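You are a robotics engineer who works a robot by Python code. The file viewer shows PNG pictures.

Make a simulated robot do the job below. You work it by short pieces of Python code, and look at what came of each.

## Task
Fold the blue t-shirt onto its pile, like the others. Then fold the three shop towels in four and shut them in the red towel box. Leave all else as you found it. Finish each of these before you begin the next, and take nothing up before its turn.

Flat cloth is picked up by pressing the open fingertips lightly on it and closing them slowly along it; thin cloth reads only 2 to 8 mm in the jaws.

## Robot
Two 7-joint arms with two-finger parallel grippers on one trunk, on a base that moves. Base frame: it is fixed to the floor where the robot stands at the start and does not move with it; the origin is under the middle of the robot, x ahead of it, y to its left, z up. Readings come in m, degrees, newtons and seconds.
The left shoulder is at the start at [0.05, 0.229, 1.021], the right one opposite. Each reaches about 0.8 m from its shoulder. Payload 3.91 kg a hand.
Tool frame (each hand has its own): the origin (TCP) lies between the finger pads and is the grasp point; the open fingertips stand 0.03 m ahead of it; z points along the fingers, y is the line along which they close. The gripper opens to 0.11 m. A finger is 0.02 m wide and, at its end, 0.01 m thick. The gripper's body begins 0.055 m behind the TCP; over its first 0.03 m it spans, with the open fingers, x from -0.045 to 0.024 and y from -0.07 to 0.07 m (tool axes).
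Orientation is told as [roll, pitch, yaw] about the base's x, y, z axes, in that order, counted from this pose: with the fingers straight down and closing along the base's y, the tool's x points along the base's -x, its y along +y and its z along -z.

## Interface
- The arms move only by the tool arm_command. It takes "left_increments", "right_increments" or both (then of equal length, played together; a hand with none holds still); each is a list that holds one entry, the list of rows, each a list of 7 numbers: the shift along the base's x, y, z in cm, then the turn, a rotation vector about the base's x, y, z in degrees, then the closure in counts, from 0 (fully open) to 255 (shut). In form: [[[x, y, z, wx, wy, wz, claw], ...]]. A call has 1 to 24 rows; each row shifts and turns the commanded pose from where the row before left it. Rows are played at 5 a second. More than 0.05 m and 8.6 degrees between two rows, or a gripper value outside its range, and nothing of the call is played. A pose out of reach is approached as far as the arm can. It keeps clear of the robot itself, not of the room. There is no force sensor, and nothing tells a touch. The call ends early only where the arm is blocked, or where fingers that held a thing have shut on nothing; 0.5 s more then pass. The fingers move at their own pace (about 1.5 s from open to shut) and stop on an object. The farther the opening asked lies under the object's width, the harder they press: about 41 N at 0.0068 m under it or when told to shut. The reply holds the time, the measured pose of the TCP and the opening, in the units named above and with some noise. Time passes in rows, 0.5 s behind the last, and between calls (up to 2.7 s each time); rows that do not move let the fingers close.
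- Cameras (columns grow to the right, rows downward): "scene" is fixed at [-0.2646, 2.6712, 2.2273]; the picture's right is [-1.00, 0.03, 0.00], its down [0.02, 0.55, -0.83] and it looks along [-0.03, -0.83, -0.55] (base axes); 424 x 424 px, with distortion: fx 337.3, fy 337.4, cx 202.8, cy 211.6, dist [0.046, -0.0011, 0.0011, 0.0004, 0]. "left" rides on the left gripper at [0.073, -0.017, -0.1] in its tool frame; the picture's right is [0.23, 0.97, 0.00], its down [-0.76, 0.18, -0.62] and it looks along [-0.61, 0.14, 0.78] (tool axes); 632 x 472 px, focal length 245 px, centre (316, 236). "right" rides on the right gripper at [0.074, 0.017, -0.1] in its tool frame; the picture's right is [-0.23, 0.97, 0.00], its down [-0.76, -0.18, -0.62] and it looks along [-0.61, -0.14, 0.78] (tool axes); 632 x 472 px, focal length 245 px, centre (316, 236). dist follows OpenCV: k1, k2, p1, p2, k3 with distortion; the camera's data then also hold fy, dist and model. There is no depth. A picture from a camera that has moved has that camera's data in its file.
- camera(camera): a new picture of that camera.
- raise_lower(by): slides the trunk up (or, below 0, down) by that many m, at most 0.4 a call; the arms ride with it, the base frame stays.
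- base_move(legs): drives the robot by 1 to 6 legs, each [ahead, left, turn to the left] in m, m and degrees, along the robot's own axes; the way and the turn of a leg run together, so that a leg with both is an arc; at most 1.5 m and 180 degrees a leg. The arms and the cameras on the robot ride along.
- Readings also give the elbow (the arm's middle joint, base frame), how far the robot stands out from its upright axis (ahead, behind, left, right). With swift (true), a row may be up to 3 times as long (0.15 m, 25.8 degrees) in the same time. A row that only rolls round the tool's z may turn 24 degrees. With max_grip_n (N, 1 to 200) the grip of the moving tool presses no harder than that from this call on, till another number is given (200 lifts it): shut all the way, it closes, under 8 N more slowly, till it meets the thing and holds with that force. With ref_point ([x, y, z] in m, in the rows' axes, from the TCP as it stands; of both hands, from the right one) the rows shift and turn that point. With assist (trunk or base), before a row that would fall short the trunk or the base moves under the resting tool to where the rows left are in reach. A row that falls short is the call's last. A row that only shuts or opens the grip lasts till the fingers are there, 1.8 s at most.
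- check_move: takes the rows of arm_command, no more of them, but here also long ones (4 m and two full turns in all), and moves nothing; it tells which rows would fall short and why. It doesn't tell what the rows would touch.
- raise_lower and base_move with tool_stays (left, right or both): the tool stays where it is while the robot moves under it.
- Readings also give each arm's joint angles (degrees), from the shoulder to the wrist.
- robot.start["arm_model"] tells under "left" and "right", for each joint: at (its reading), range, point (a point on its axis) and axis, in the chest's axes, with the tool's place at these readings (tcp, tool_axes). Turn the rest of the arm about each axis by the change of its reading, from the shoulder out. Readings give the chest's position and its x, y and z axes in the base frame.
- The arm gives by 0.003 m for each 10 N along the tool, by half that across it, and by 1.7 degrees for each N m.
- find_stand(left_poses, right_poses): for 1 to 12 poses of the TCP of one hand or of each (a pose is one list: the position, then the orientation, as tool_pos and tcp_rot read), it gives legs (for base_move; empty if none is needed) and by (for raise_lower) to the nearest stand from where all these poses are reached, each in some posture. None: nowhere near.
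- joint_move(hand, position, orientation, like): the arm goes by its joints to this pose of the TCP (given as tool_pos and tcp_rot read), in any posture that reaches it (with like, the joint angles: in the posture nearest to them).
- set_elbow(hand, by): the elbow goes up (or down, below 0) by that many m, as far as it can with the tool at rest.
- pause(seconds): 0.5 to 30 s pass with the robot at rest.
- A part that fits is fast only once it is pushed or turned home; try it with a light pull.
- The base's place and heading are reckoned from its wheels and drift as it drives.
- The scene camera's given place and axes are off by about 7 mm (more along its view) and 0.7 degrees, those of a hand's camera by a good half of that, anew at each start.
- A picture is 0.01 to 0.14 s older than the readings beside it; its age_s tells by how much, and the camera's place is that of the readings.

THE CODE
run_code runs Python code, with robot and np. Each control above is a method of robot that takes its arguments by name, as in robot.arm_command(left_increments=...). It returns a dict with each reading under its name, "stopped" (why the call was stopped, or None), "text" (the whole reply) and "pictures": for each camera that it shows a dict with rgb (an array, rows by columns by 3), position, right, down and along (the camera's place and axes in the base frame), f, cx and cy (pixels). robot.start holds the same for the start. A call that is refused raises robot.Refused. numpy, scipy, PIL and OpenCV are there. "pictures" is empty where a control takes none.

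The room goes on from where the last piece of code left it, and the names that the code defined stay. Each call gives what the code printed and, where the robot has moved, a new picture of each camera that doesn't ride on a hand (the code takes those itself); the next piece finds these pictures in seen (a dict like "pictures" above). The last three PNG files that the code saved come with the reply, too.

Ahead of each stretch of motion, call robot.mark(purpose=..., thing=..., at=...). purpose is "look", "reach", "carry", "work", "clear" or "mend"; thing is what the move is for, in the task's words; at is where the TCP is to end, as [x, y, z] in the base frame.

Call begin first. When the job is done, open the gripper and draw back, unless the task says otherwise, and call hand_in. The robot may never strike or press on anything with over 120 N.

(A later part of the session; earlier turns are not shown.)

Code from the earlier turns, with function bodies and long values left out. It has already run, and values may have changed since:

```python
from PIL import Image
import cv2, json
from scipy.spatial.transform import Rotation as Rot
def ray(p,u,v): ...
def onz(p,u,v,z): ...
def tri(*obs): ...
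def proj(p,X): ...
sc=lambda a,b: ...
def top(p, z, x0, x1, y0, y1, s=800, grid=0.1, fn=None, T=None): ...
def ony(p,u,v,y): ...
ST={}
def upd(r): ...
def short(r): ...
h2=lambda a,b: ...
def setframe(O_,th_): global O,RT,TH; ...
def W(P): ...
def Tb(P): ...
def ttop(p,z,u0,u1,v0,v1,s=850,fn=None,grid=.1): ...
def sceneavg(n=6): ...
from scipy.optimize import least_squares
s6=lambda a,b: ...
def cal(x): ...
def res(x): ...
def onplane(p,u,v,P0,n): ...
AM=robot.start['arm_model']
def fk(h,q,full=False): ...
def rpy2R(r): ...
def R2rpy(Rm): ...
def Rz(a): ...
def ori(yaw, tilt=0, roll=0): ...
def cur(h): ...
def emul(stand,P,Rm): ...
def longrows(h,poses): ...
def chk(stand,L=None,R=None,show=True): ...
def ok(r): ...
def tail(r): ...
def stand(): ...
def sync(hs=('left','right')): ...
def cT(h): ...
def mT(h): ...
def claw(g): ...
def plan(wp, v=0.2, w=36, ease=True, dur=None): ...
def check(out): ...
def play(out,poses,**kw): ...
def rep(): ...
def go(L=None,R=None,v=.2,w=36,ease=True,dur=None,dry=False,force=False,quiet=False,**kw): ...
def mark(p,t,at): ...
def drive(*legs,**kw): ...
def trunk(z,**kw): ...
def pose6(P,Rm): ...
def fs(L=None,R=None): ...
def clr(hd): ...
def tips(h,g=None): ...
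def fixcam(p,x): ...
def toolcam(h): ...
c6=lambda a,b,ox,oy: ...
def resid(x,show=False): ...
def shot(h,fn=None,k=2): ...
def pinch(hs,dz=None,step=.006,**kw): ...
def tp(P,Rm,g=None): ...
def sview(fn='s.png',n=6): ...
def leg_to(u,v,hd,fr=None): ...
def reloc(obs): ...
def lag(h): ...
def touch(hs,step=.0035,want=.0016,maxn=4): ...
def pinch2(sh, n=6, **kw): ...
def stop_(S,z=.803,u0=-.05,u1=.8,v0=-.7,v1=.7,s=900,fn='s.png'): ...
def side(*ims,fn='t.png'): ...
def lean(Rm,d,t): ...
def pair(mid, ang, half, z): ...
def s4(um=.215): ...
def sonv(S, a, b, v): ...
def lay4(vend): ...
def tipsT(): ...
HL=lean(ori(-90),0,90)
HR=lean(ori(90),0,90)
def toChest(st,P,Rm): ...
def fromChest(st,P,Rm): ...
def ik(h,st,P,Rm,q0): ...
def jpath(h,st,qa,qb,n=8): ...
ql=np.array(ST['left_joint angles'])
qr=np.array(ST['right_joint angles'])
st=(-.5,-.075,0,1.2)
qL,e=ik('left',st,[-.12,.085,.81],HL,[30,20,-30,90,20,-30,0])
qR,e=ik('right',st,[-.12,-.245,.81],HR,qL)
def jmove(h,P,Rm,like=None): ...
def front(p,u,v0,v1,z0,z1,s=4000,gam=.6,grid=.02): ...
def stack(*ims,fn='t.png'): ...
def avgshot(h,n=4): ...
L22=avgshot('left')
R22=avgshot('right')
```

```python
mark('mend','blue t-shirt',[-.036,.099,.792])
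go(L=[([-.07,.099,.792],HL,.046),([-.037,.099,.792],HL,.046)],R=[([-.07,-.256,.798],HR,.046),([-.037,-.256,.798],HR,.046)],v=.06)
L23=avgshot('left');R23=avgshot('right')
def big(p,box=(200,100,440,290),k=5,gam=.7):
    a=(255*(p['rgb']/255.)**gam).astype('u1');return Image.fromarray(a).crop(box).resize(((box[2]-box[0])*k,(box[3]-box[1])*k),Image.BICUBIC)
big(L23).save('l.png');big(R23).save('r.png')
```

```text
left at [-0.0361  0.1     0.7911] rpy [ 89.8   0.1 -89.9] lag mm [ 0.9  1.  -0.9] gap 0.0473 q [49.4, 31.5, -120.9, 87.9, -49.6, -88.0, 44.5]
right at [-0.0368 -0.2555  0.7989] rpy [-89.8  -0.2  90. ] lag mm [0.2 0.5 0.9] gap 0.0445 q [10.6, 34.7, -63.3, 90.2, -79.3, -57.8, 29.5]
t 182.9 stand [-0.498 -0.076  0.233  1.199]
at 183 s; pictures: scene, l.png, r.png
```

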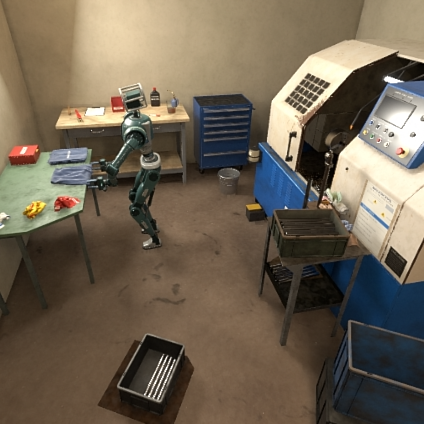

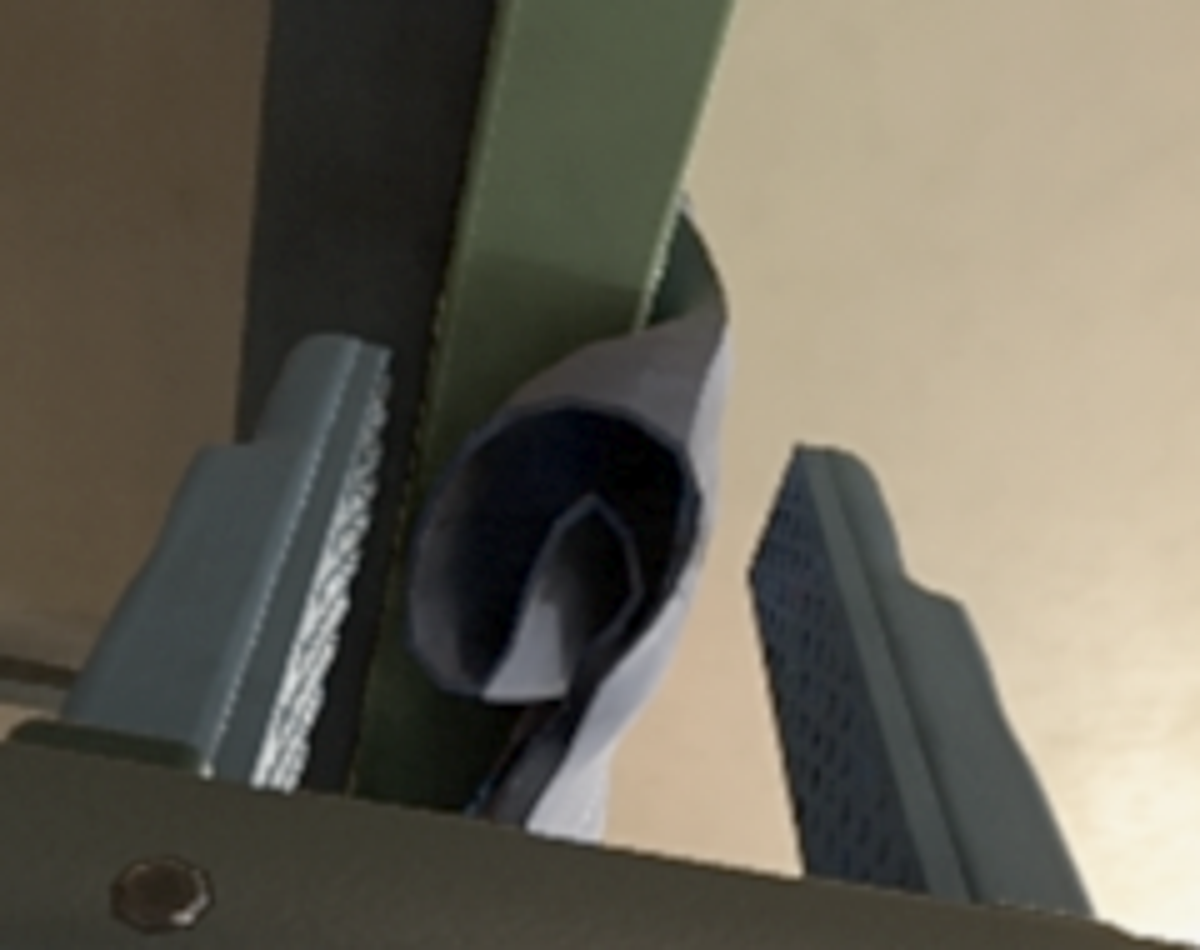

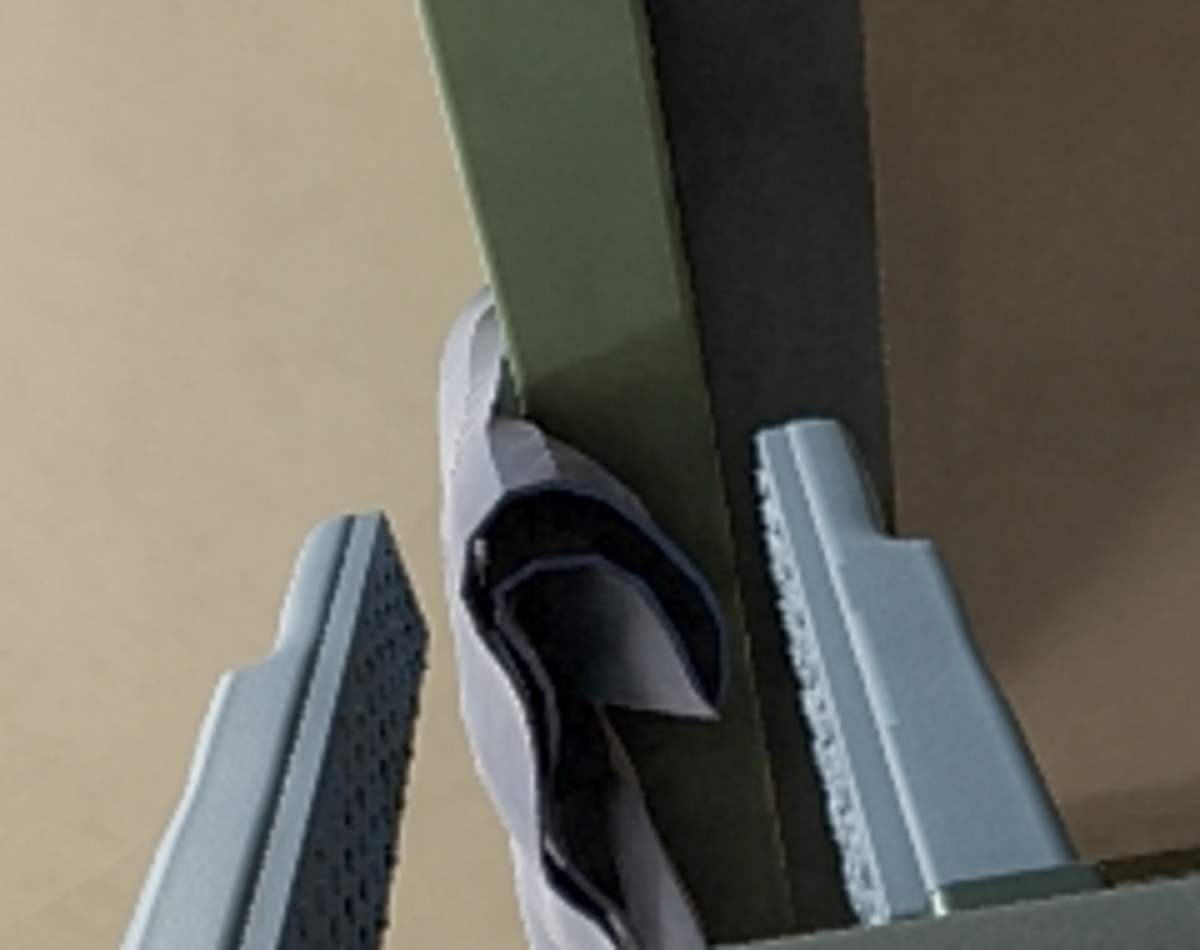

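```python
b5=lambda a,b,box=(200,100),k=5:(box[0]+(a+.5)/k-.5,box[1]+(b+.5)/k-.5)
def onu(p,a,b,u): return Tb(onplane(p,a,b,W([u,0,0]),RT@[1,0,0]))
def edgez(p,u,v):
    zs=np.arange(.76,.812,.0002);uv,_=proj(p,W(np.stack([np.full_like(zs,u),np.full_like(zs,v),zs],-1)))
    c=cv2.remap(p['rgb'].astype('f4'),uv[:,0].astype('f4')[None],uv[:,1].astype('f4')[None],cv2.INTER_LINEAR)[0]
    g=np.log(c[:,1]+8);d=np.convolve(np.gradient(g),np.ones(5)/5,'same');d[:6]=d[-6:]=0
    lo=zs<.787;return zs[lo][np.argmax(d[lo])],zs[~lo][np.argmax(d[~lo])]
for h,pa,pb,vs in(('L',L22,L23,(.14,.15,.16)),('R',R22,R23,(-.295,-.305,-.315))):
    for u in(-.01,0,.01):
        A=np.mean([edgez(pa,u,v) for v in vs],0);B=np.mean([edgez(pb,u,v) for v in vs],0);print(h,u,A,B,np.diff(A),np.diff(B))
print(Tb(tri((L23,*b5(485,693)),(L22,*h2(551,333)))[0]),Tb(tri((R23,*b5(718,718)),(R22,*h2(701,357)))[0]))
print(Tb(tri((L23,*b5(592,495)),(L22,*h2(592,265)))[0]))
stack(front(L23,-.02,-.08,.16,.75,.85,s=5000),front(R23,-.02,-.34,-.10,.75,.85,s=5000))
```

```text
L -0.01 [0.7742 0.7953] [0.7723 0.793 ] [0.0211] [0.0207]
L 0 [0.773  0.7953] [0.7719 0.7945] [0.0223] [0.0225]
L 0.01 [0.772  0.7954] [0.7717 0.7959] [0.0234] [0.0241]
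R -0.01 [0.7801 0.8007] [0.7793 0.7989] [0.0207] [0.0196]
R 0 [0.7792 0.8008] [0.7791 0.8002] [0.0216] [0.0211]
R 0.01 [0.7786 0.8011] [0.7789 0.8017] [0.0225] [0.0227]
[-0.0219  0.0751  0.7831] [-0.0144 -0.2297  0.7855]
[-0.0118  0.1     0.7923]
at 183 s; pictures: t.png
```

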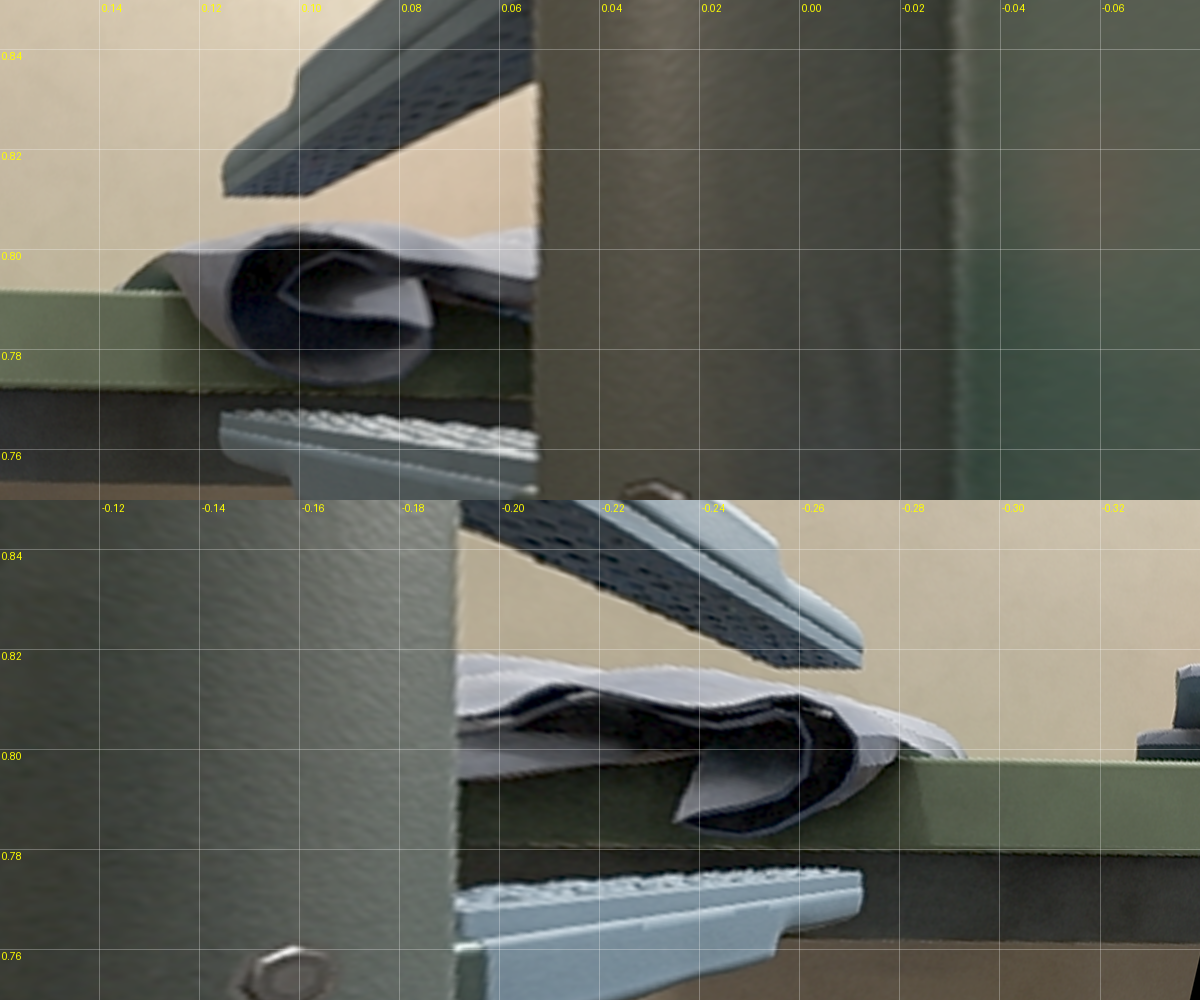

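```python
mark('mend','blue t-shirt',[-.034,.035,.83])
go(L=[([-.0335,.101,.795],HL,.035),([-.0335,.101,.80],HL,0),(None,None,0)],R=[([-.0305,-.256,.801],HR,.035),([-.0305,-.256,.806],HR,0),(None,None,0)],v=.03,dur=[.3,.6,.4],ease=False)
go(L=[([-.036,.092,.825],HL,0),([-.037,.06,.838],HL,0),([-.036,.032,.826],HL,0)],R=[([-.033,-.247,.831],HR,0),([-.034,-.217,.844],HR,0),([-.033,-.19,.832],HR,0)],v=.07)
L24=avgshot('left');R24=avgshot('right');big(L24,(150,40,480,300),4).save('l.png');big(R24,(150,40,480,300),4).save('r.png');S=sview()
```

```text
left at [-0.0322  0.1013  0.7993] rpy [ 90.    0.1 -89.9] lag mm [ 1.3  0.3 -0.7] gap 0.0041 q [50.3, 32.4, -120.5, 89.2, -49.6, -87.7, 43.9]
right at [-0.0307 -0.2563  0.8064] rpy [-90.   -0.2  90.2] lag mm [-0.2 -0.3  0.4] gap 0.0041 q [11.1, 35.1, -62.7, 91.1, -78.3, -57.0, 28.4]
t 185.5 stand [-0.498 -0.076  0.239  1.199]
left at [-0.0358  0.0321  0.8252] rpy [ 90.1   0.  -89.8] lag mm [ 0.2  0.1 -0.8] gap 0.0041 q [50.2, 25.1, -117.0, 91.9, -46.0, -91.3, 34.8]
right at [-0.0328 -0.1898  0.8315] rpy [-89.8  -0.2  90.2] lag mm [ 0.2  0.2 -0.5] gap 0.0041 q [12.4, 27.5, -64.0, 94.0, -74.5, -59.8, 16.8]
t 188.0 stand [-0.498 -0.075  0.233  1.199]
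at 188 s; pictures: scene, l.png, r.png, s.png
```

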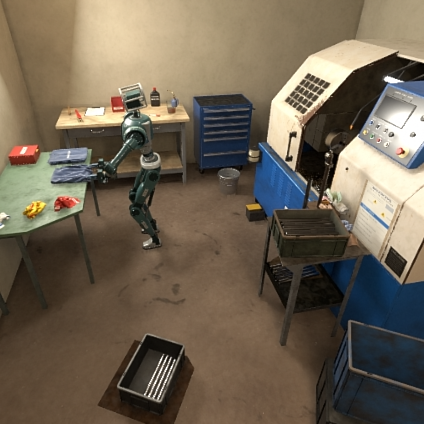

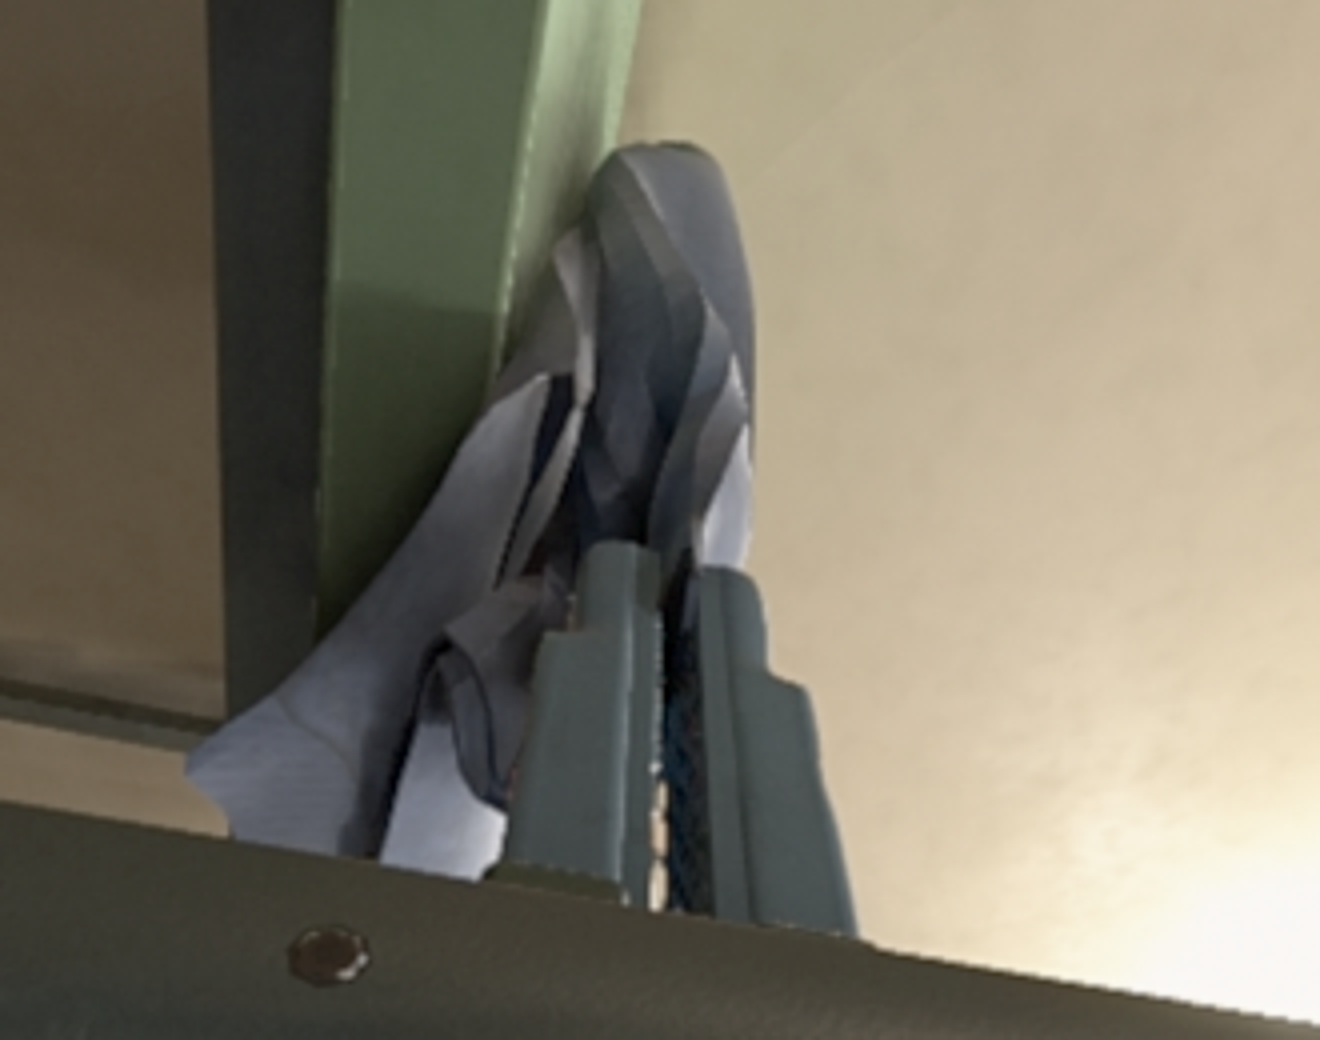

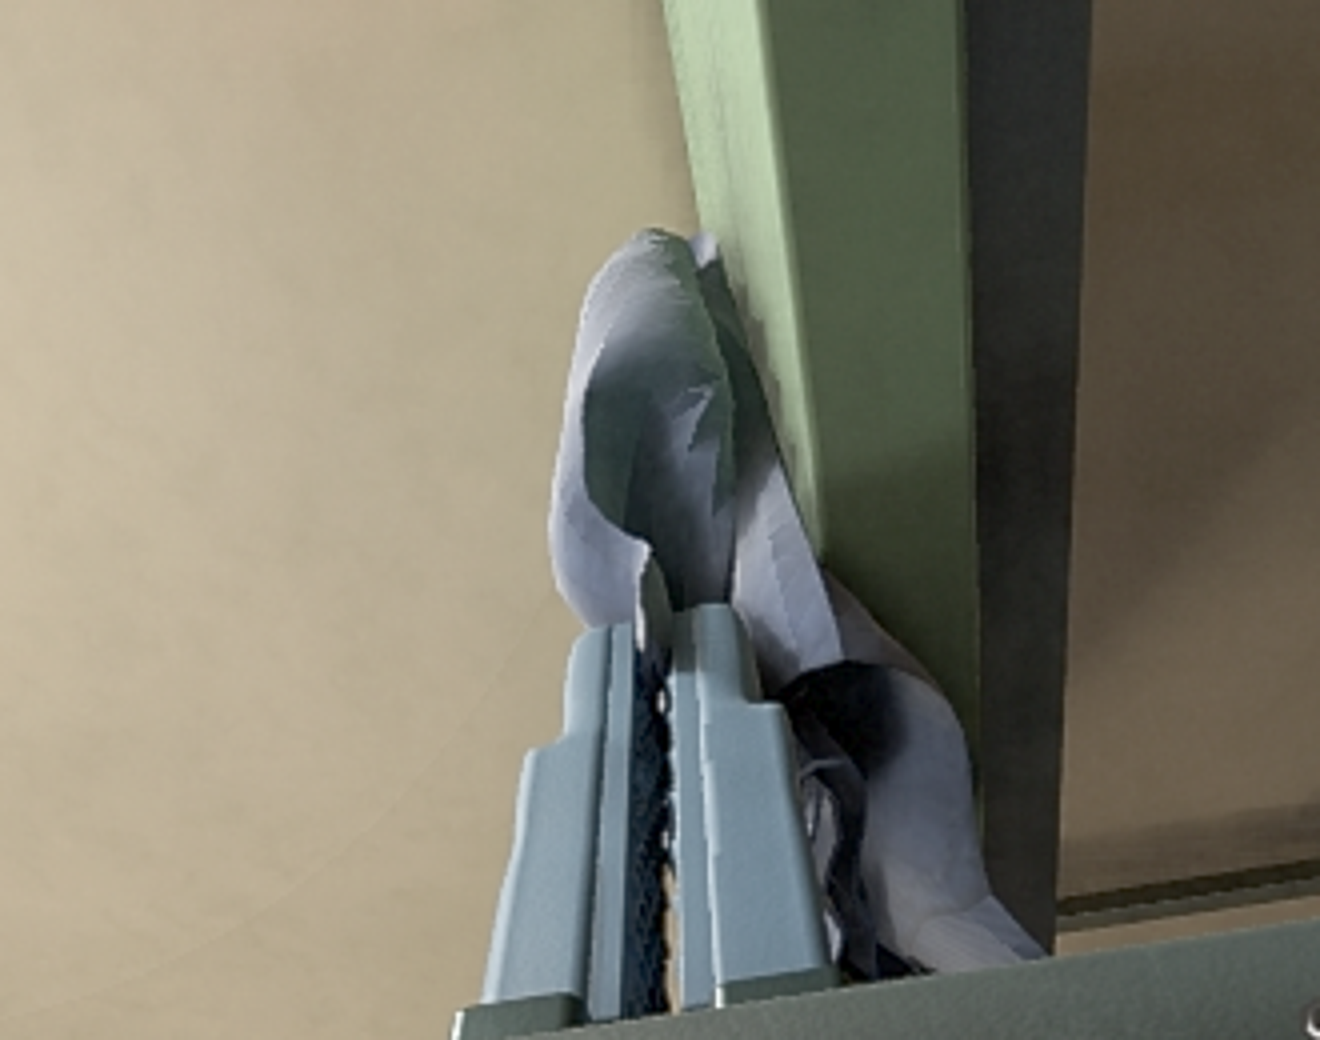

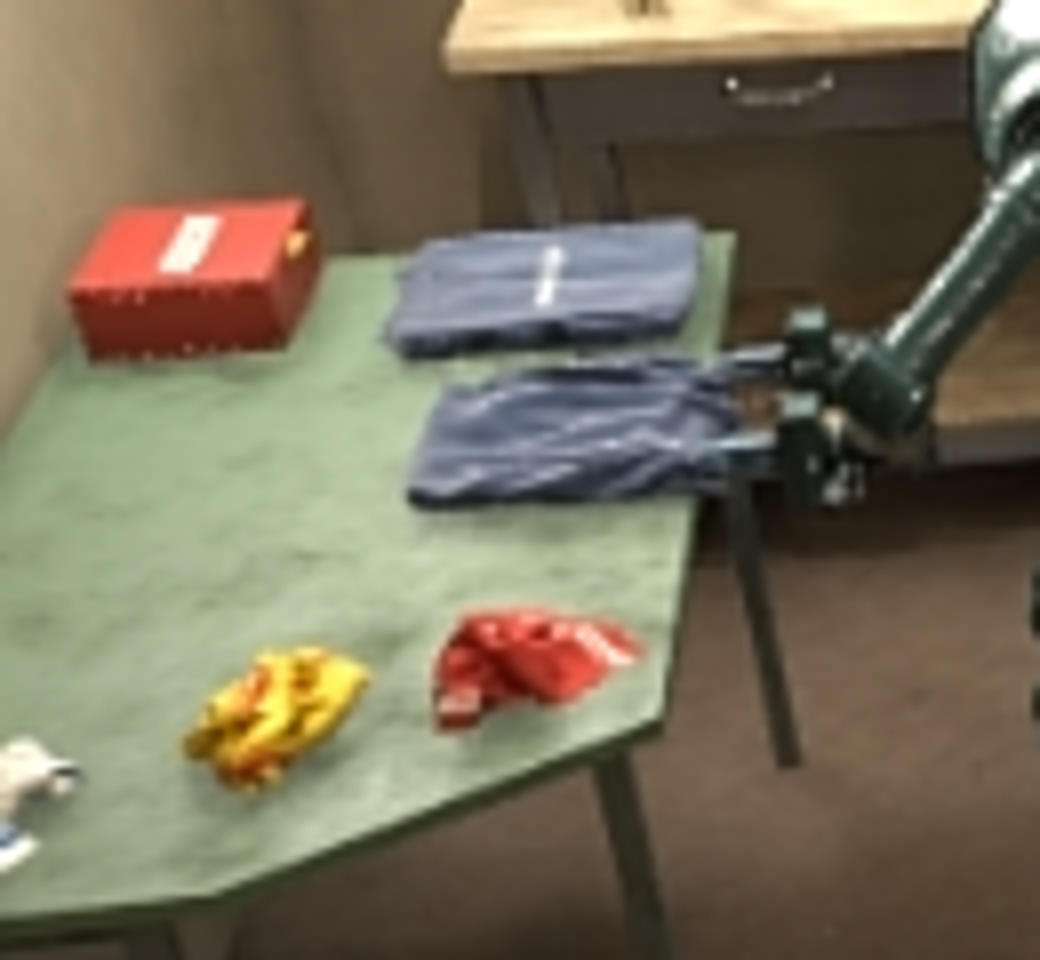

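```python
mark('reach','blue t-shirt',[-.075,.026,.802])
go(L=[([-.036,.032,.822],HL,.016),([-.075,.03,.82],HL,.03),([-.08,.026,.802],HL,.085)],R=[([-.033,-.19,.828],HR,.016),([-.072,-.188,.826],HR,.03),([-.077,-.183,.806],HR,.085)],v=.08,dur=[.4,0,.7])
L25=avgshot('left');R25=avgshot('right');stack(front(L25,-.015,-.1,.14,.74,.86,s=4500),front(R25,-.012,-.3,-.06,.74,.86,s=4500));S=sview()
```

```text
left at [-0.0791  0.0263  0.8016] rpy [ 90.    0.1 -89.9] lag mm [ 0.9  0.3 -0.4] gap 0.0847 q [45.3, 23.3, -119.4, 91.1, -49.2, -96.3, 35.5]
right at [-0.077  -0.1834  0.8055] rpy [-90.1  -0.1  90.2] lag mm [ 0.  -0.4 -0.5] gap 0.085 q [7.7, 26.8, -66.8, 92.5, -81.2, -64.0, 21.0]
t 190.3 stand [-0.498 -0.076  0.233  1.2  ]
at 190 s; pictures: scene, t.png, s.png
```

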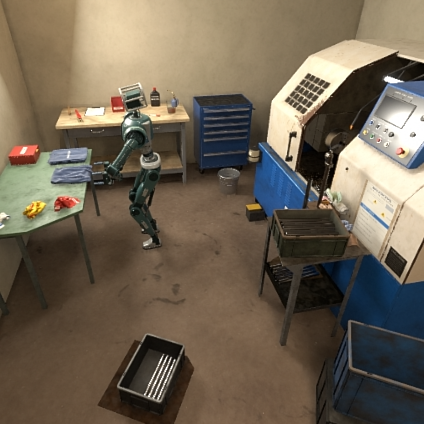

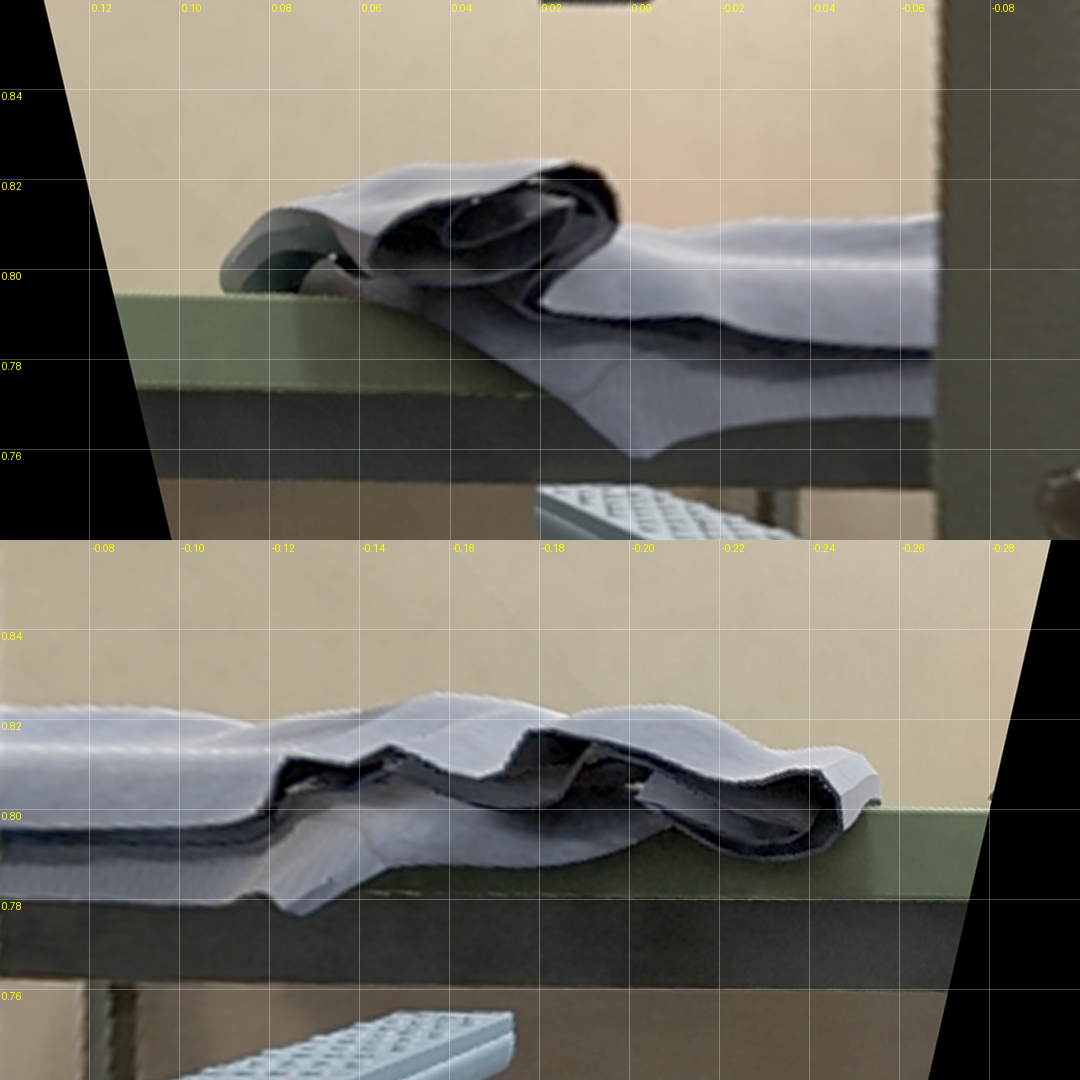

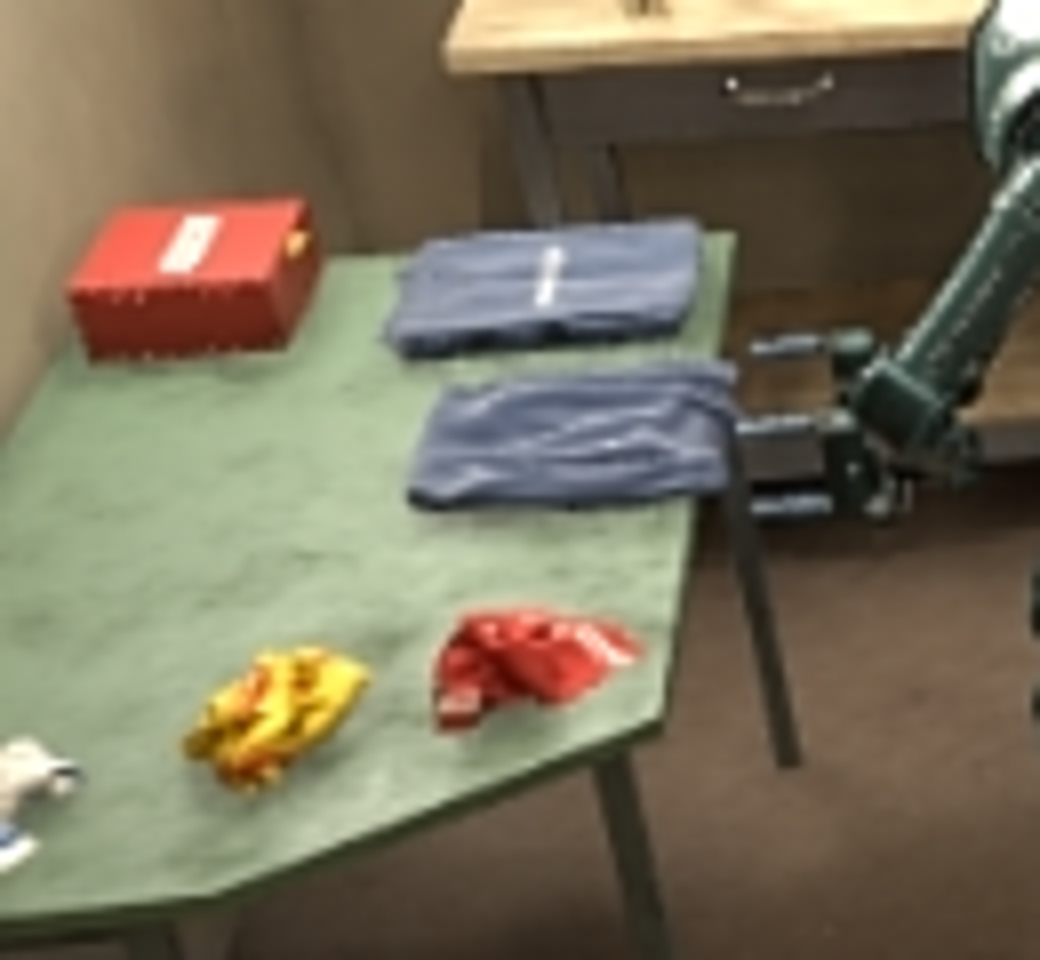

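```python
mark('mend','blue t-shirt',[-.033,-.16,.83])
go(R=[([-.06,-.228,.803],HR,.05),([-.031,-.233,.803],HR,.046),([-.031,-.233,.806],HR,0),(None,None,0)],v=[.1,.06,.03,.03],dur=[0,0,.8,.3],quiet=True)
go(R=[([-.033,-.226,.836],HR,0),([-.035,-.19,.852],HR,0),([-.034,-.158,.836],HR,0),([-.034,-.158,.827],HR,0)],v=.08)
R24=avgshot('right');big(R24,(150,40,480,300),4).save('r.png')
mark('reach','blue t-shirt',[-.075,-.183,.806])
go(R=[([-.034,-.158,.826],HR,.014),([-.072,-.16,.826],HR,.025),([-.077,-.183,.806],HR,.085)],v=.08,dur=[.4,0,.7],quiet=True)
L25=avgshot('left');R25=avgshot('right');stack(front(L25,-.015,-.1,.14,.74,.86,s=4500),front(R25,-.012,-.3,-.06,.74,.86,s=4500));S=sview()
```

```text
left at [-0.0792  0.0264  0.8016] rpy [ 90.    0.1 -89.9] lag mm [ 0.8  0.4 -0.4] gap 0.0847 q [45.5, 23.4, -119.4, 91.5, -49.2, -96.4, 35.3]
right at [-0.0339 -0.1576  0.8266] rpy [-90.1  -0.4  90. ] lag mm [ 0.1  0.4 -0.4] gap 0.0037 q [12.9, 22.0, -65.0, 90.3, -76.1, -61.3, 15.8]
t 196.0 stand [-0.498 -0.076  0.233  1.199]
at 199 s; pictures: scene, r.png, t.png, s.png
```

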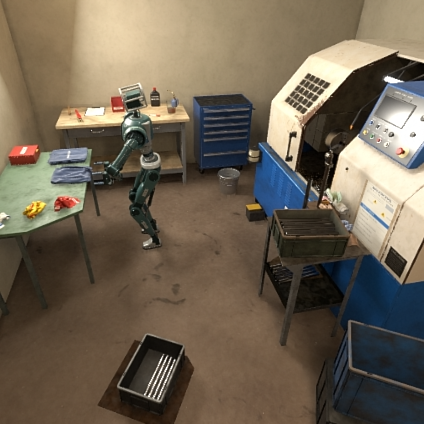

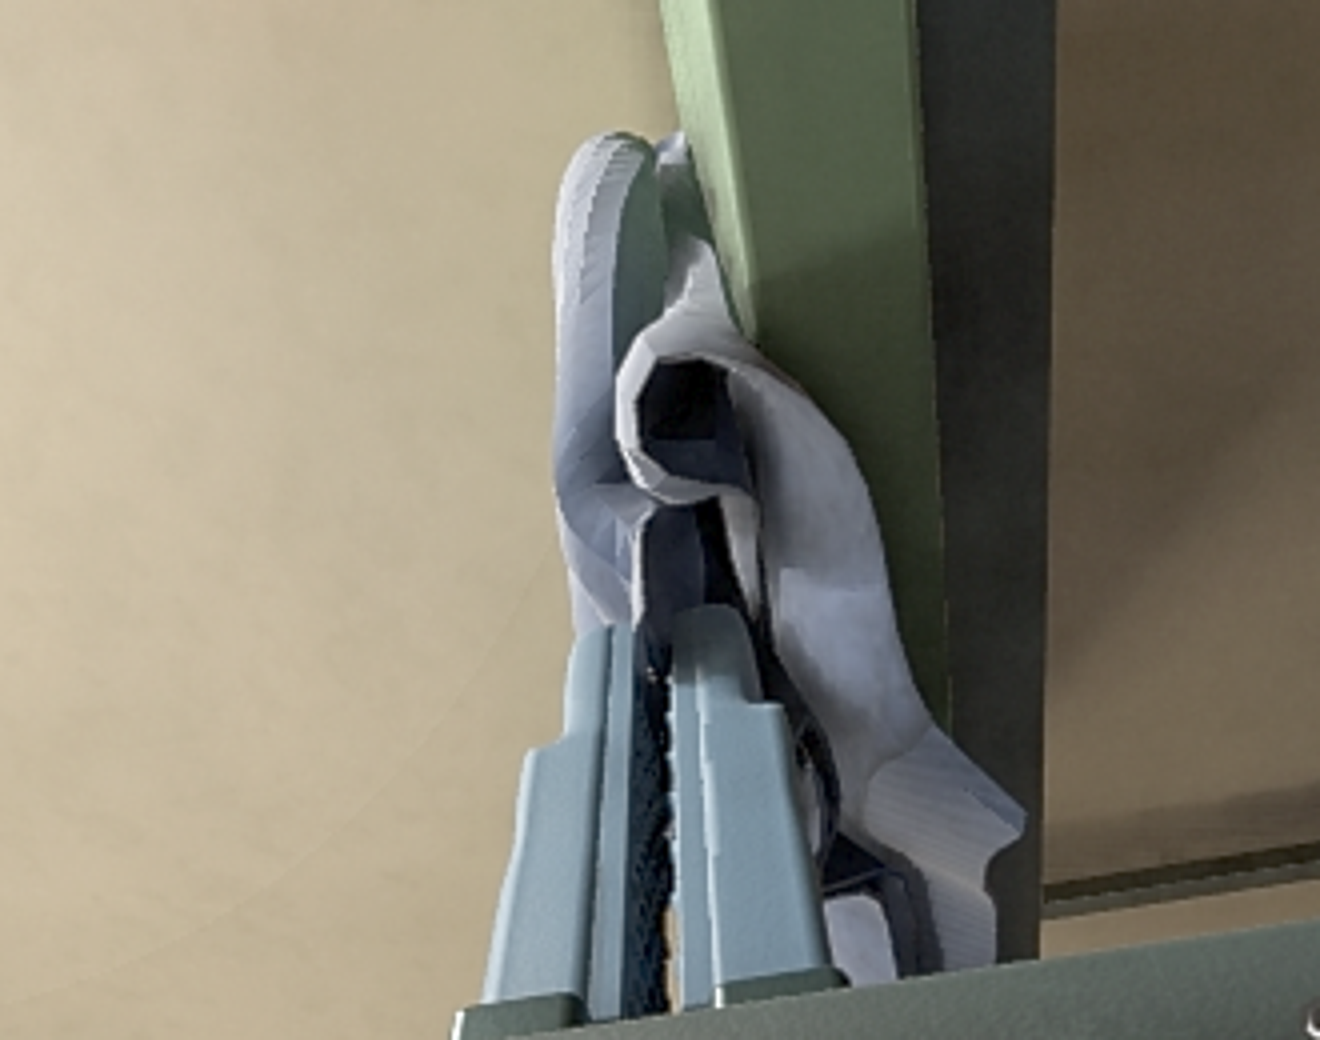

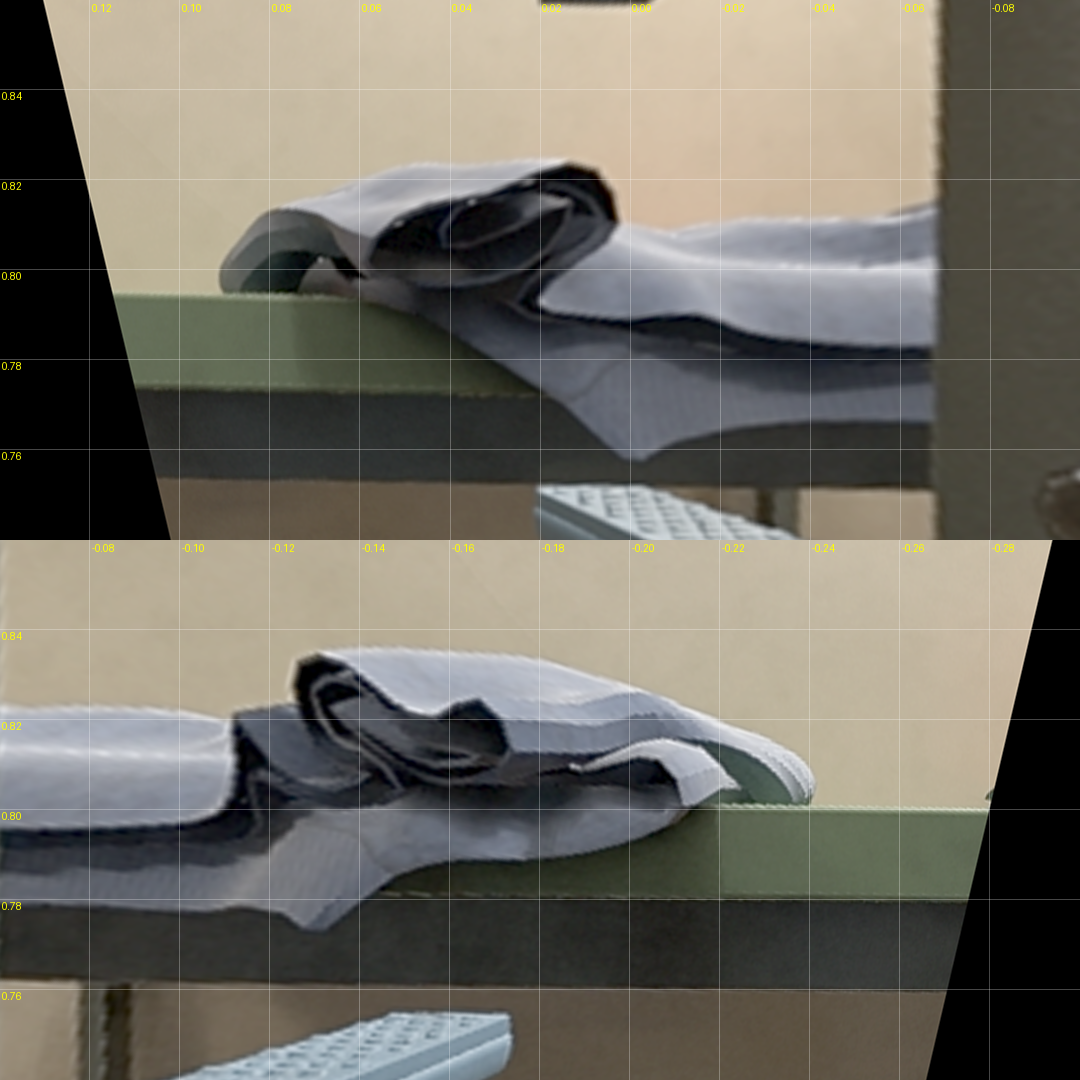

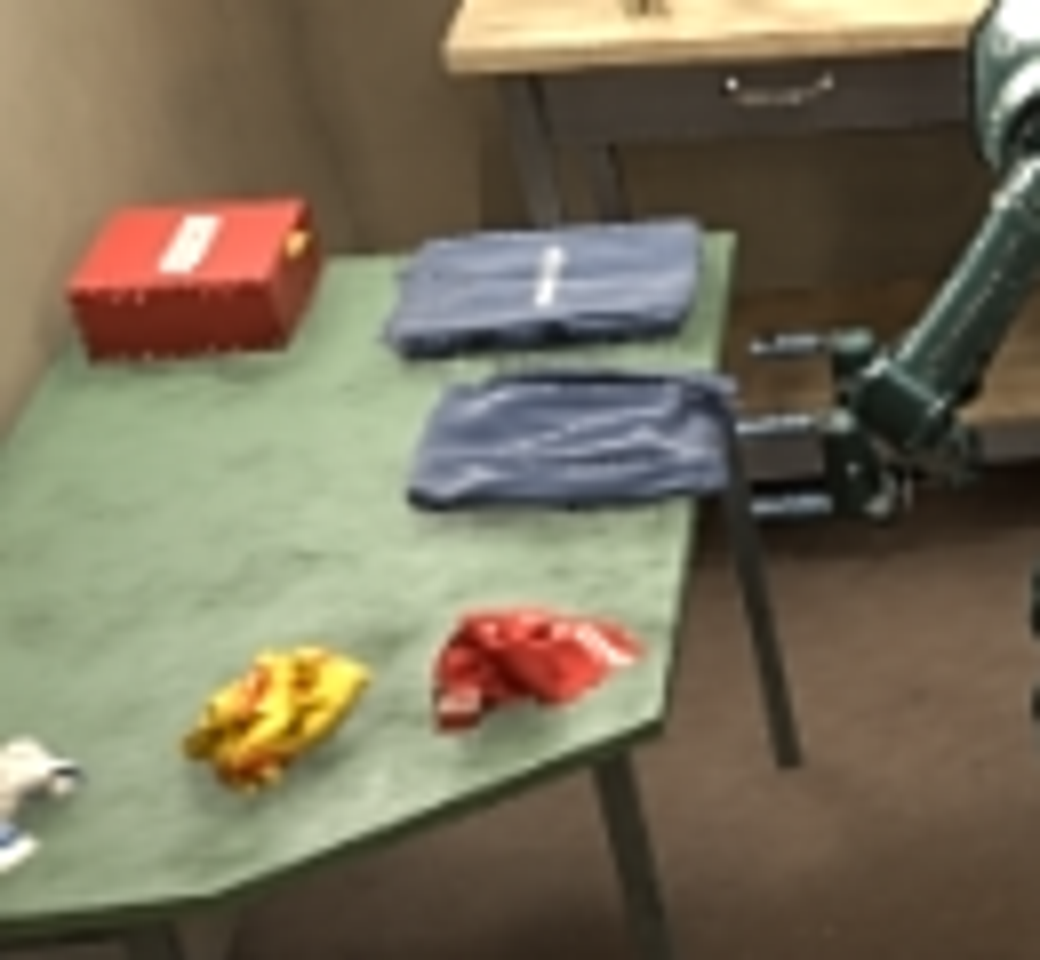

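```python
mark('reach','blue t-shirt',[-.0325,.024,.80])
go(L=[([-.06,.024,.798],HL,.085),([-.0325,.024,.798],HL,.08)],R=[([-.06,-.169,.807],HR,.085),([-.0295,-.169,.807],HR,.08)],v=.06,quiet=True)
go(L=[([-.0325,.024,.80],HL,.03),([-.0325,.024,.801],HL,0),(None,None,0)],R=[([-.0295,-.169,.807],HR,.03),([-.0295,-.169,.807],HR,0),(None,None,0)],v=.03,dur=[.8,.6,.4],ease=False)
L26=avgshot('left');R26=avgshot('right');big(L26,(150,40,480,300),4).save('l.png');big(R26,(150,40,480,300),4).save('r.png')
```

```text
left at [-0.0316  0.0243  0.8007] rpy [ 90.    0.1 -89.9] lag mm [ 0.9  0.3 -0.3] gap 0.0082 q [48.2, 21.6, -117.4, 84.9, -46.0, -89.9, 37.8]
right at [-0.0293 -0.1685  0.8086] rpy [-90.6  -0.2  89.8] lag mm [0.2 0.5 1.6] gap 0.0061 q [13.5, 22.1, -65.7, 85.7, -78.5, -61.0, 20.9]
t 204.5 stand [-0.498 -0.075  0.233  1.2  ]
at 205 s; pictures: scene, l.png, r.png
```

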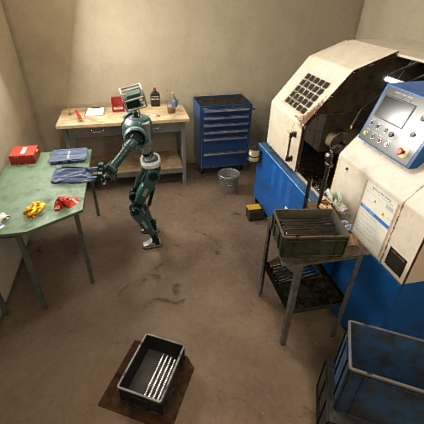

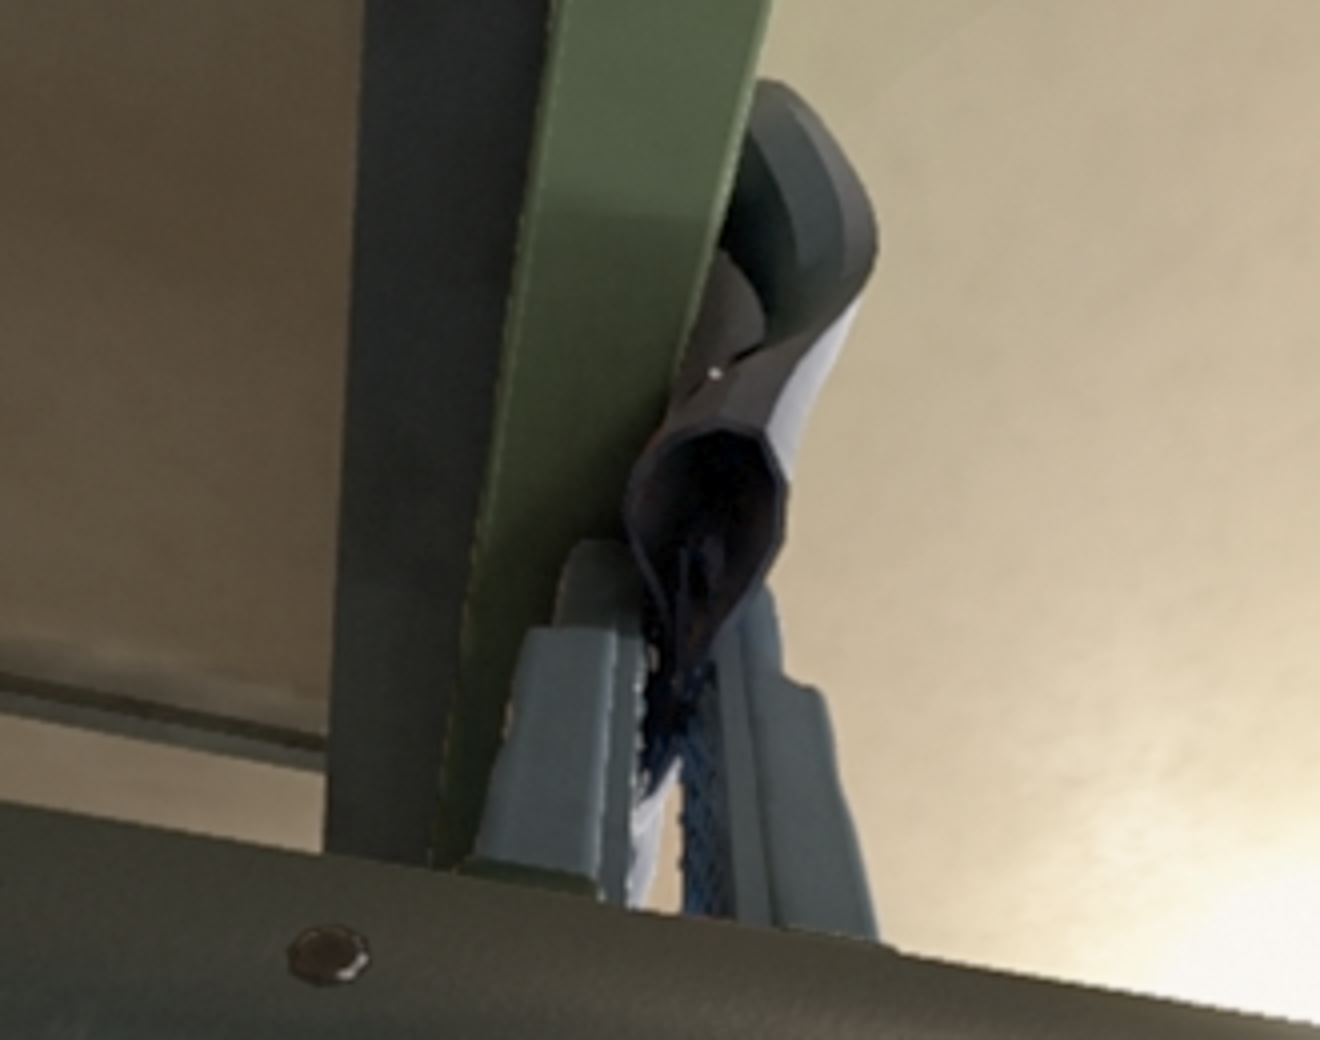

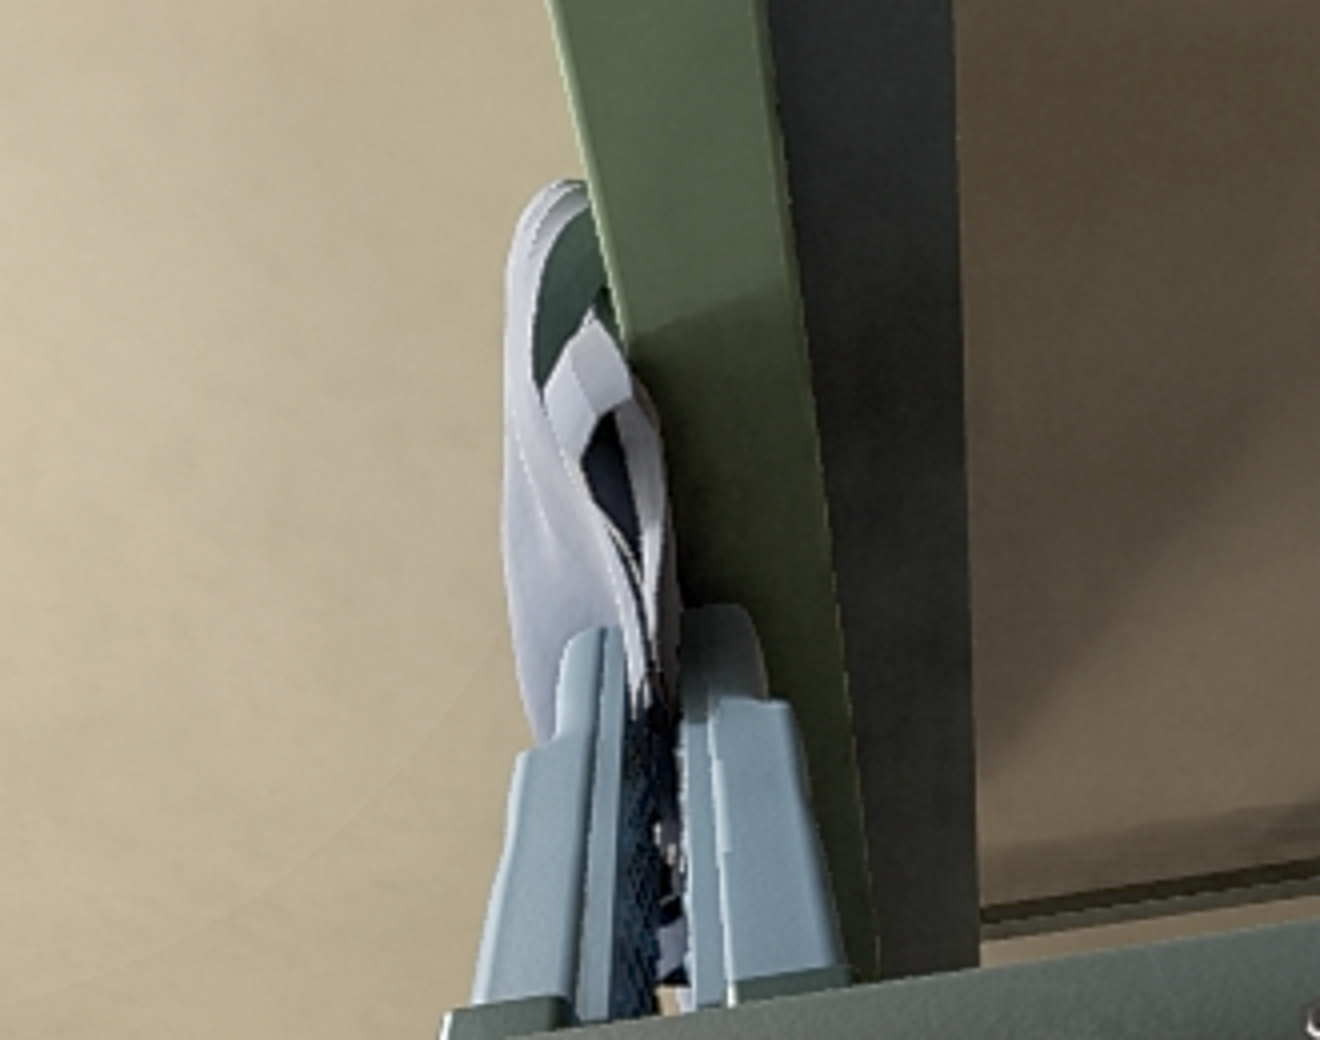

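```python
HF2=.0968
def two(u,vm,z,t,g=None):
    a,b=pair((u,vm),90,HF2,z)
    return tp(a,lean(ori(-90),0,t),g),tp(b+[.002,0,.005],lean(ori(90),0,t),g)
def run2(wps,**kw):
    w=[two(*x) for x in wps];return go(L=[x[0] for x in w],R=[x[1] for x in w],**kw)
mark('carry','blue t-shirt',[.0,-.366,1.23])
run2([(.012,-.0725,.85,82),(.04,-.0725,1.0,55),(-.02,-.0725,1.15,30),(-.12,-.0725,1.21,15)],v=.16)
L27=shot('left','l.png');R27=shot('right','r.png');S=sview()
```

```text
left at [-0.1274  0.0244  1.2389] rpy [ 15.1   0.  -89.9] lag mm [ 0.3  0.1 -0.1] gap 0.0078 q [121.6, 33.9, -81.0, 111.9, 109.9, -101.2, -9.0]
right at [-0.1259 -0.1702  1.2436] rpy [-15.   -0.4  89.6] lag mm [-0.2 -0.9 -0.4] gap 0.0058 q [109.3, 30.0, -66.0, 110.9, 103.7, -112.6, -4.8]
t 208.6 stand [-0.498 -0.075  0.233  1.2  ]
at 210 s; pictures: scene, l.png, r.png, s.png
```

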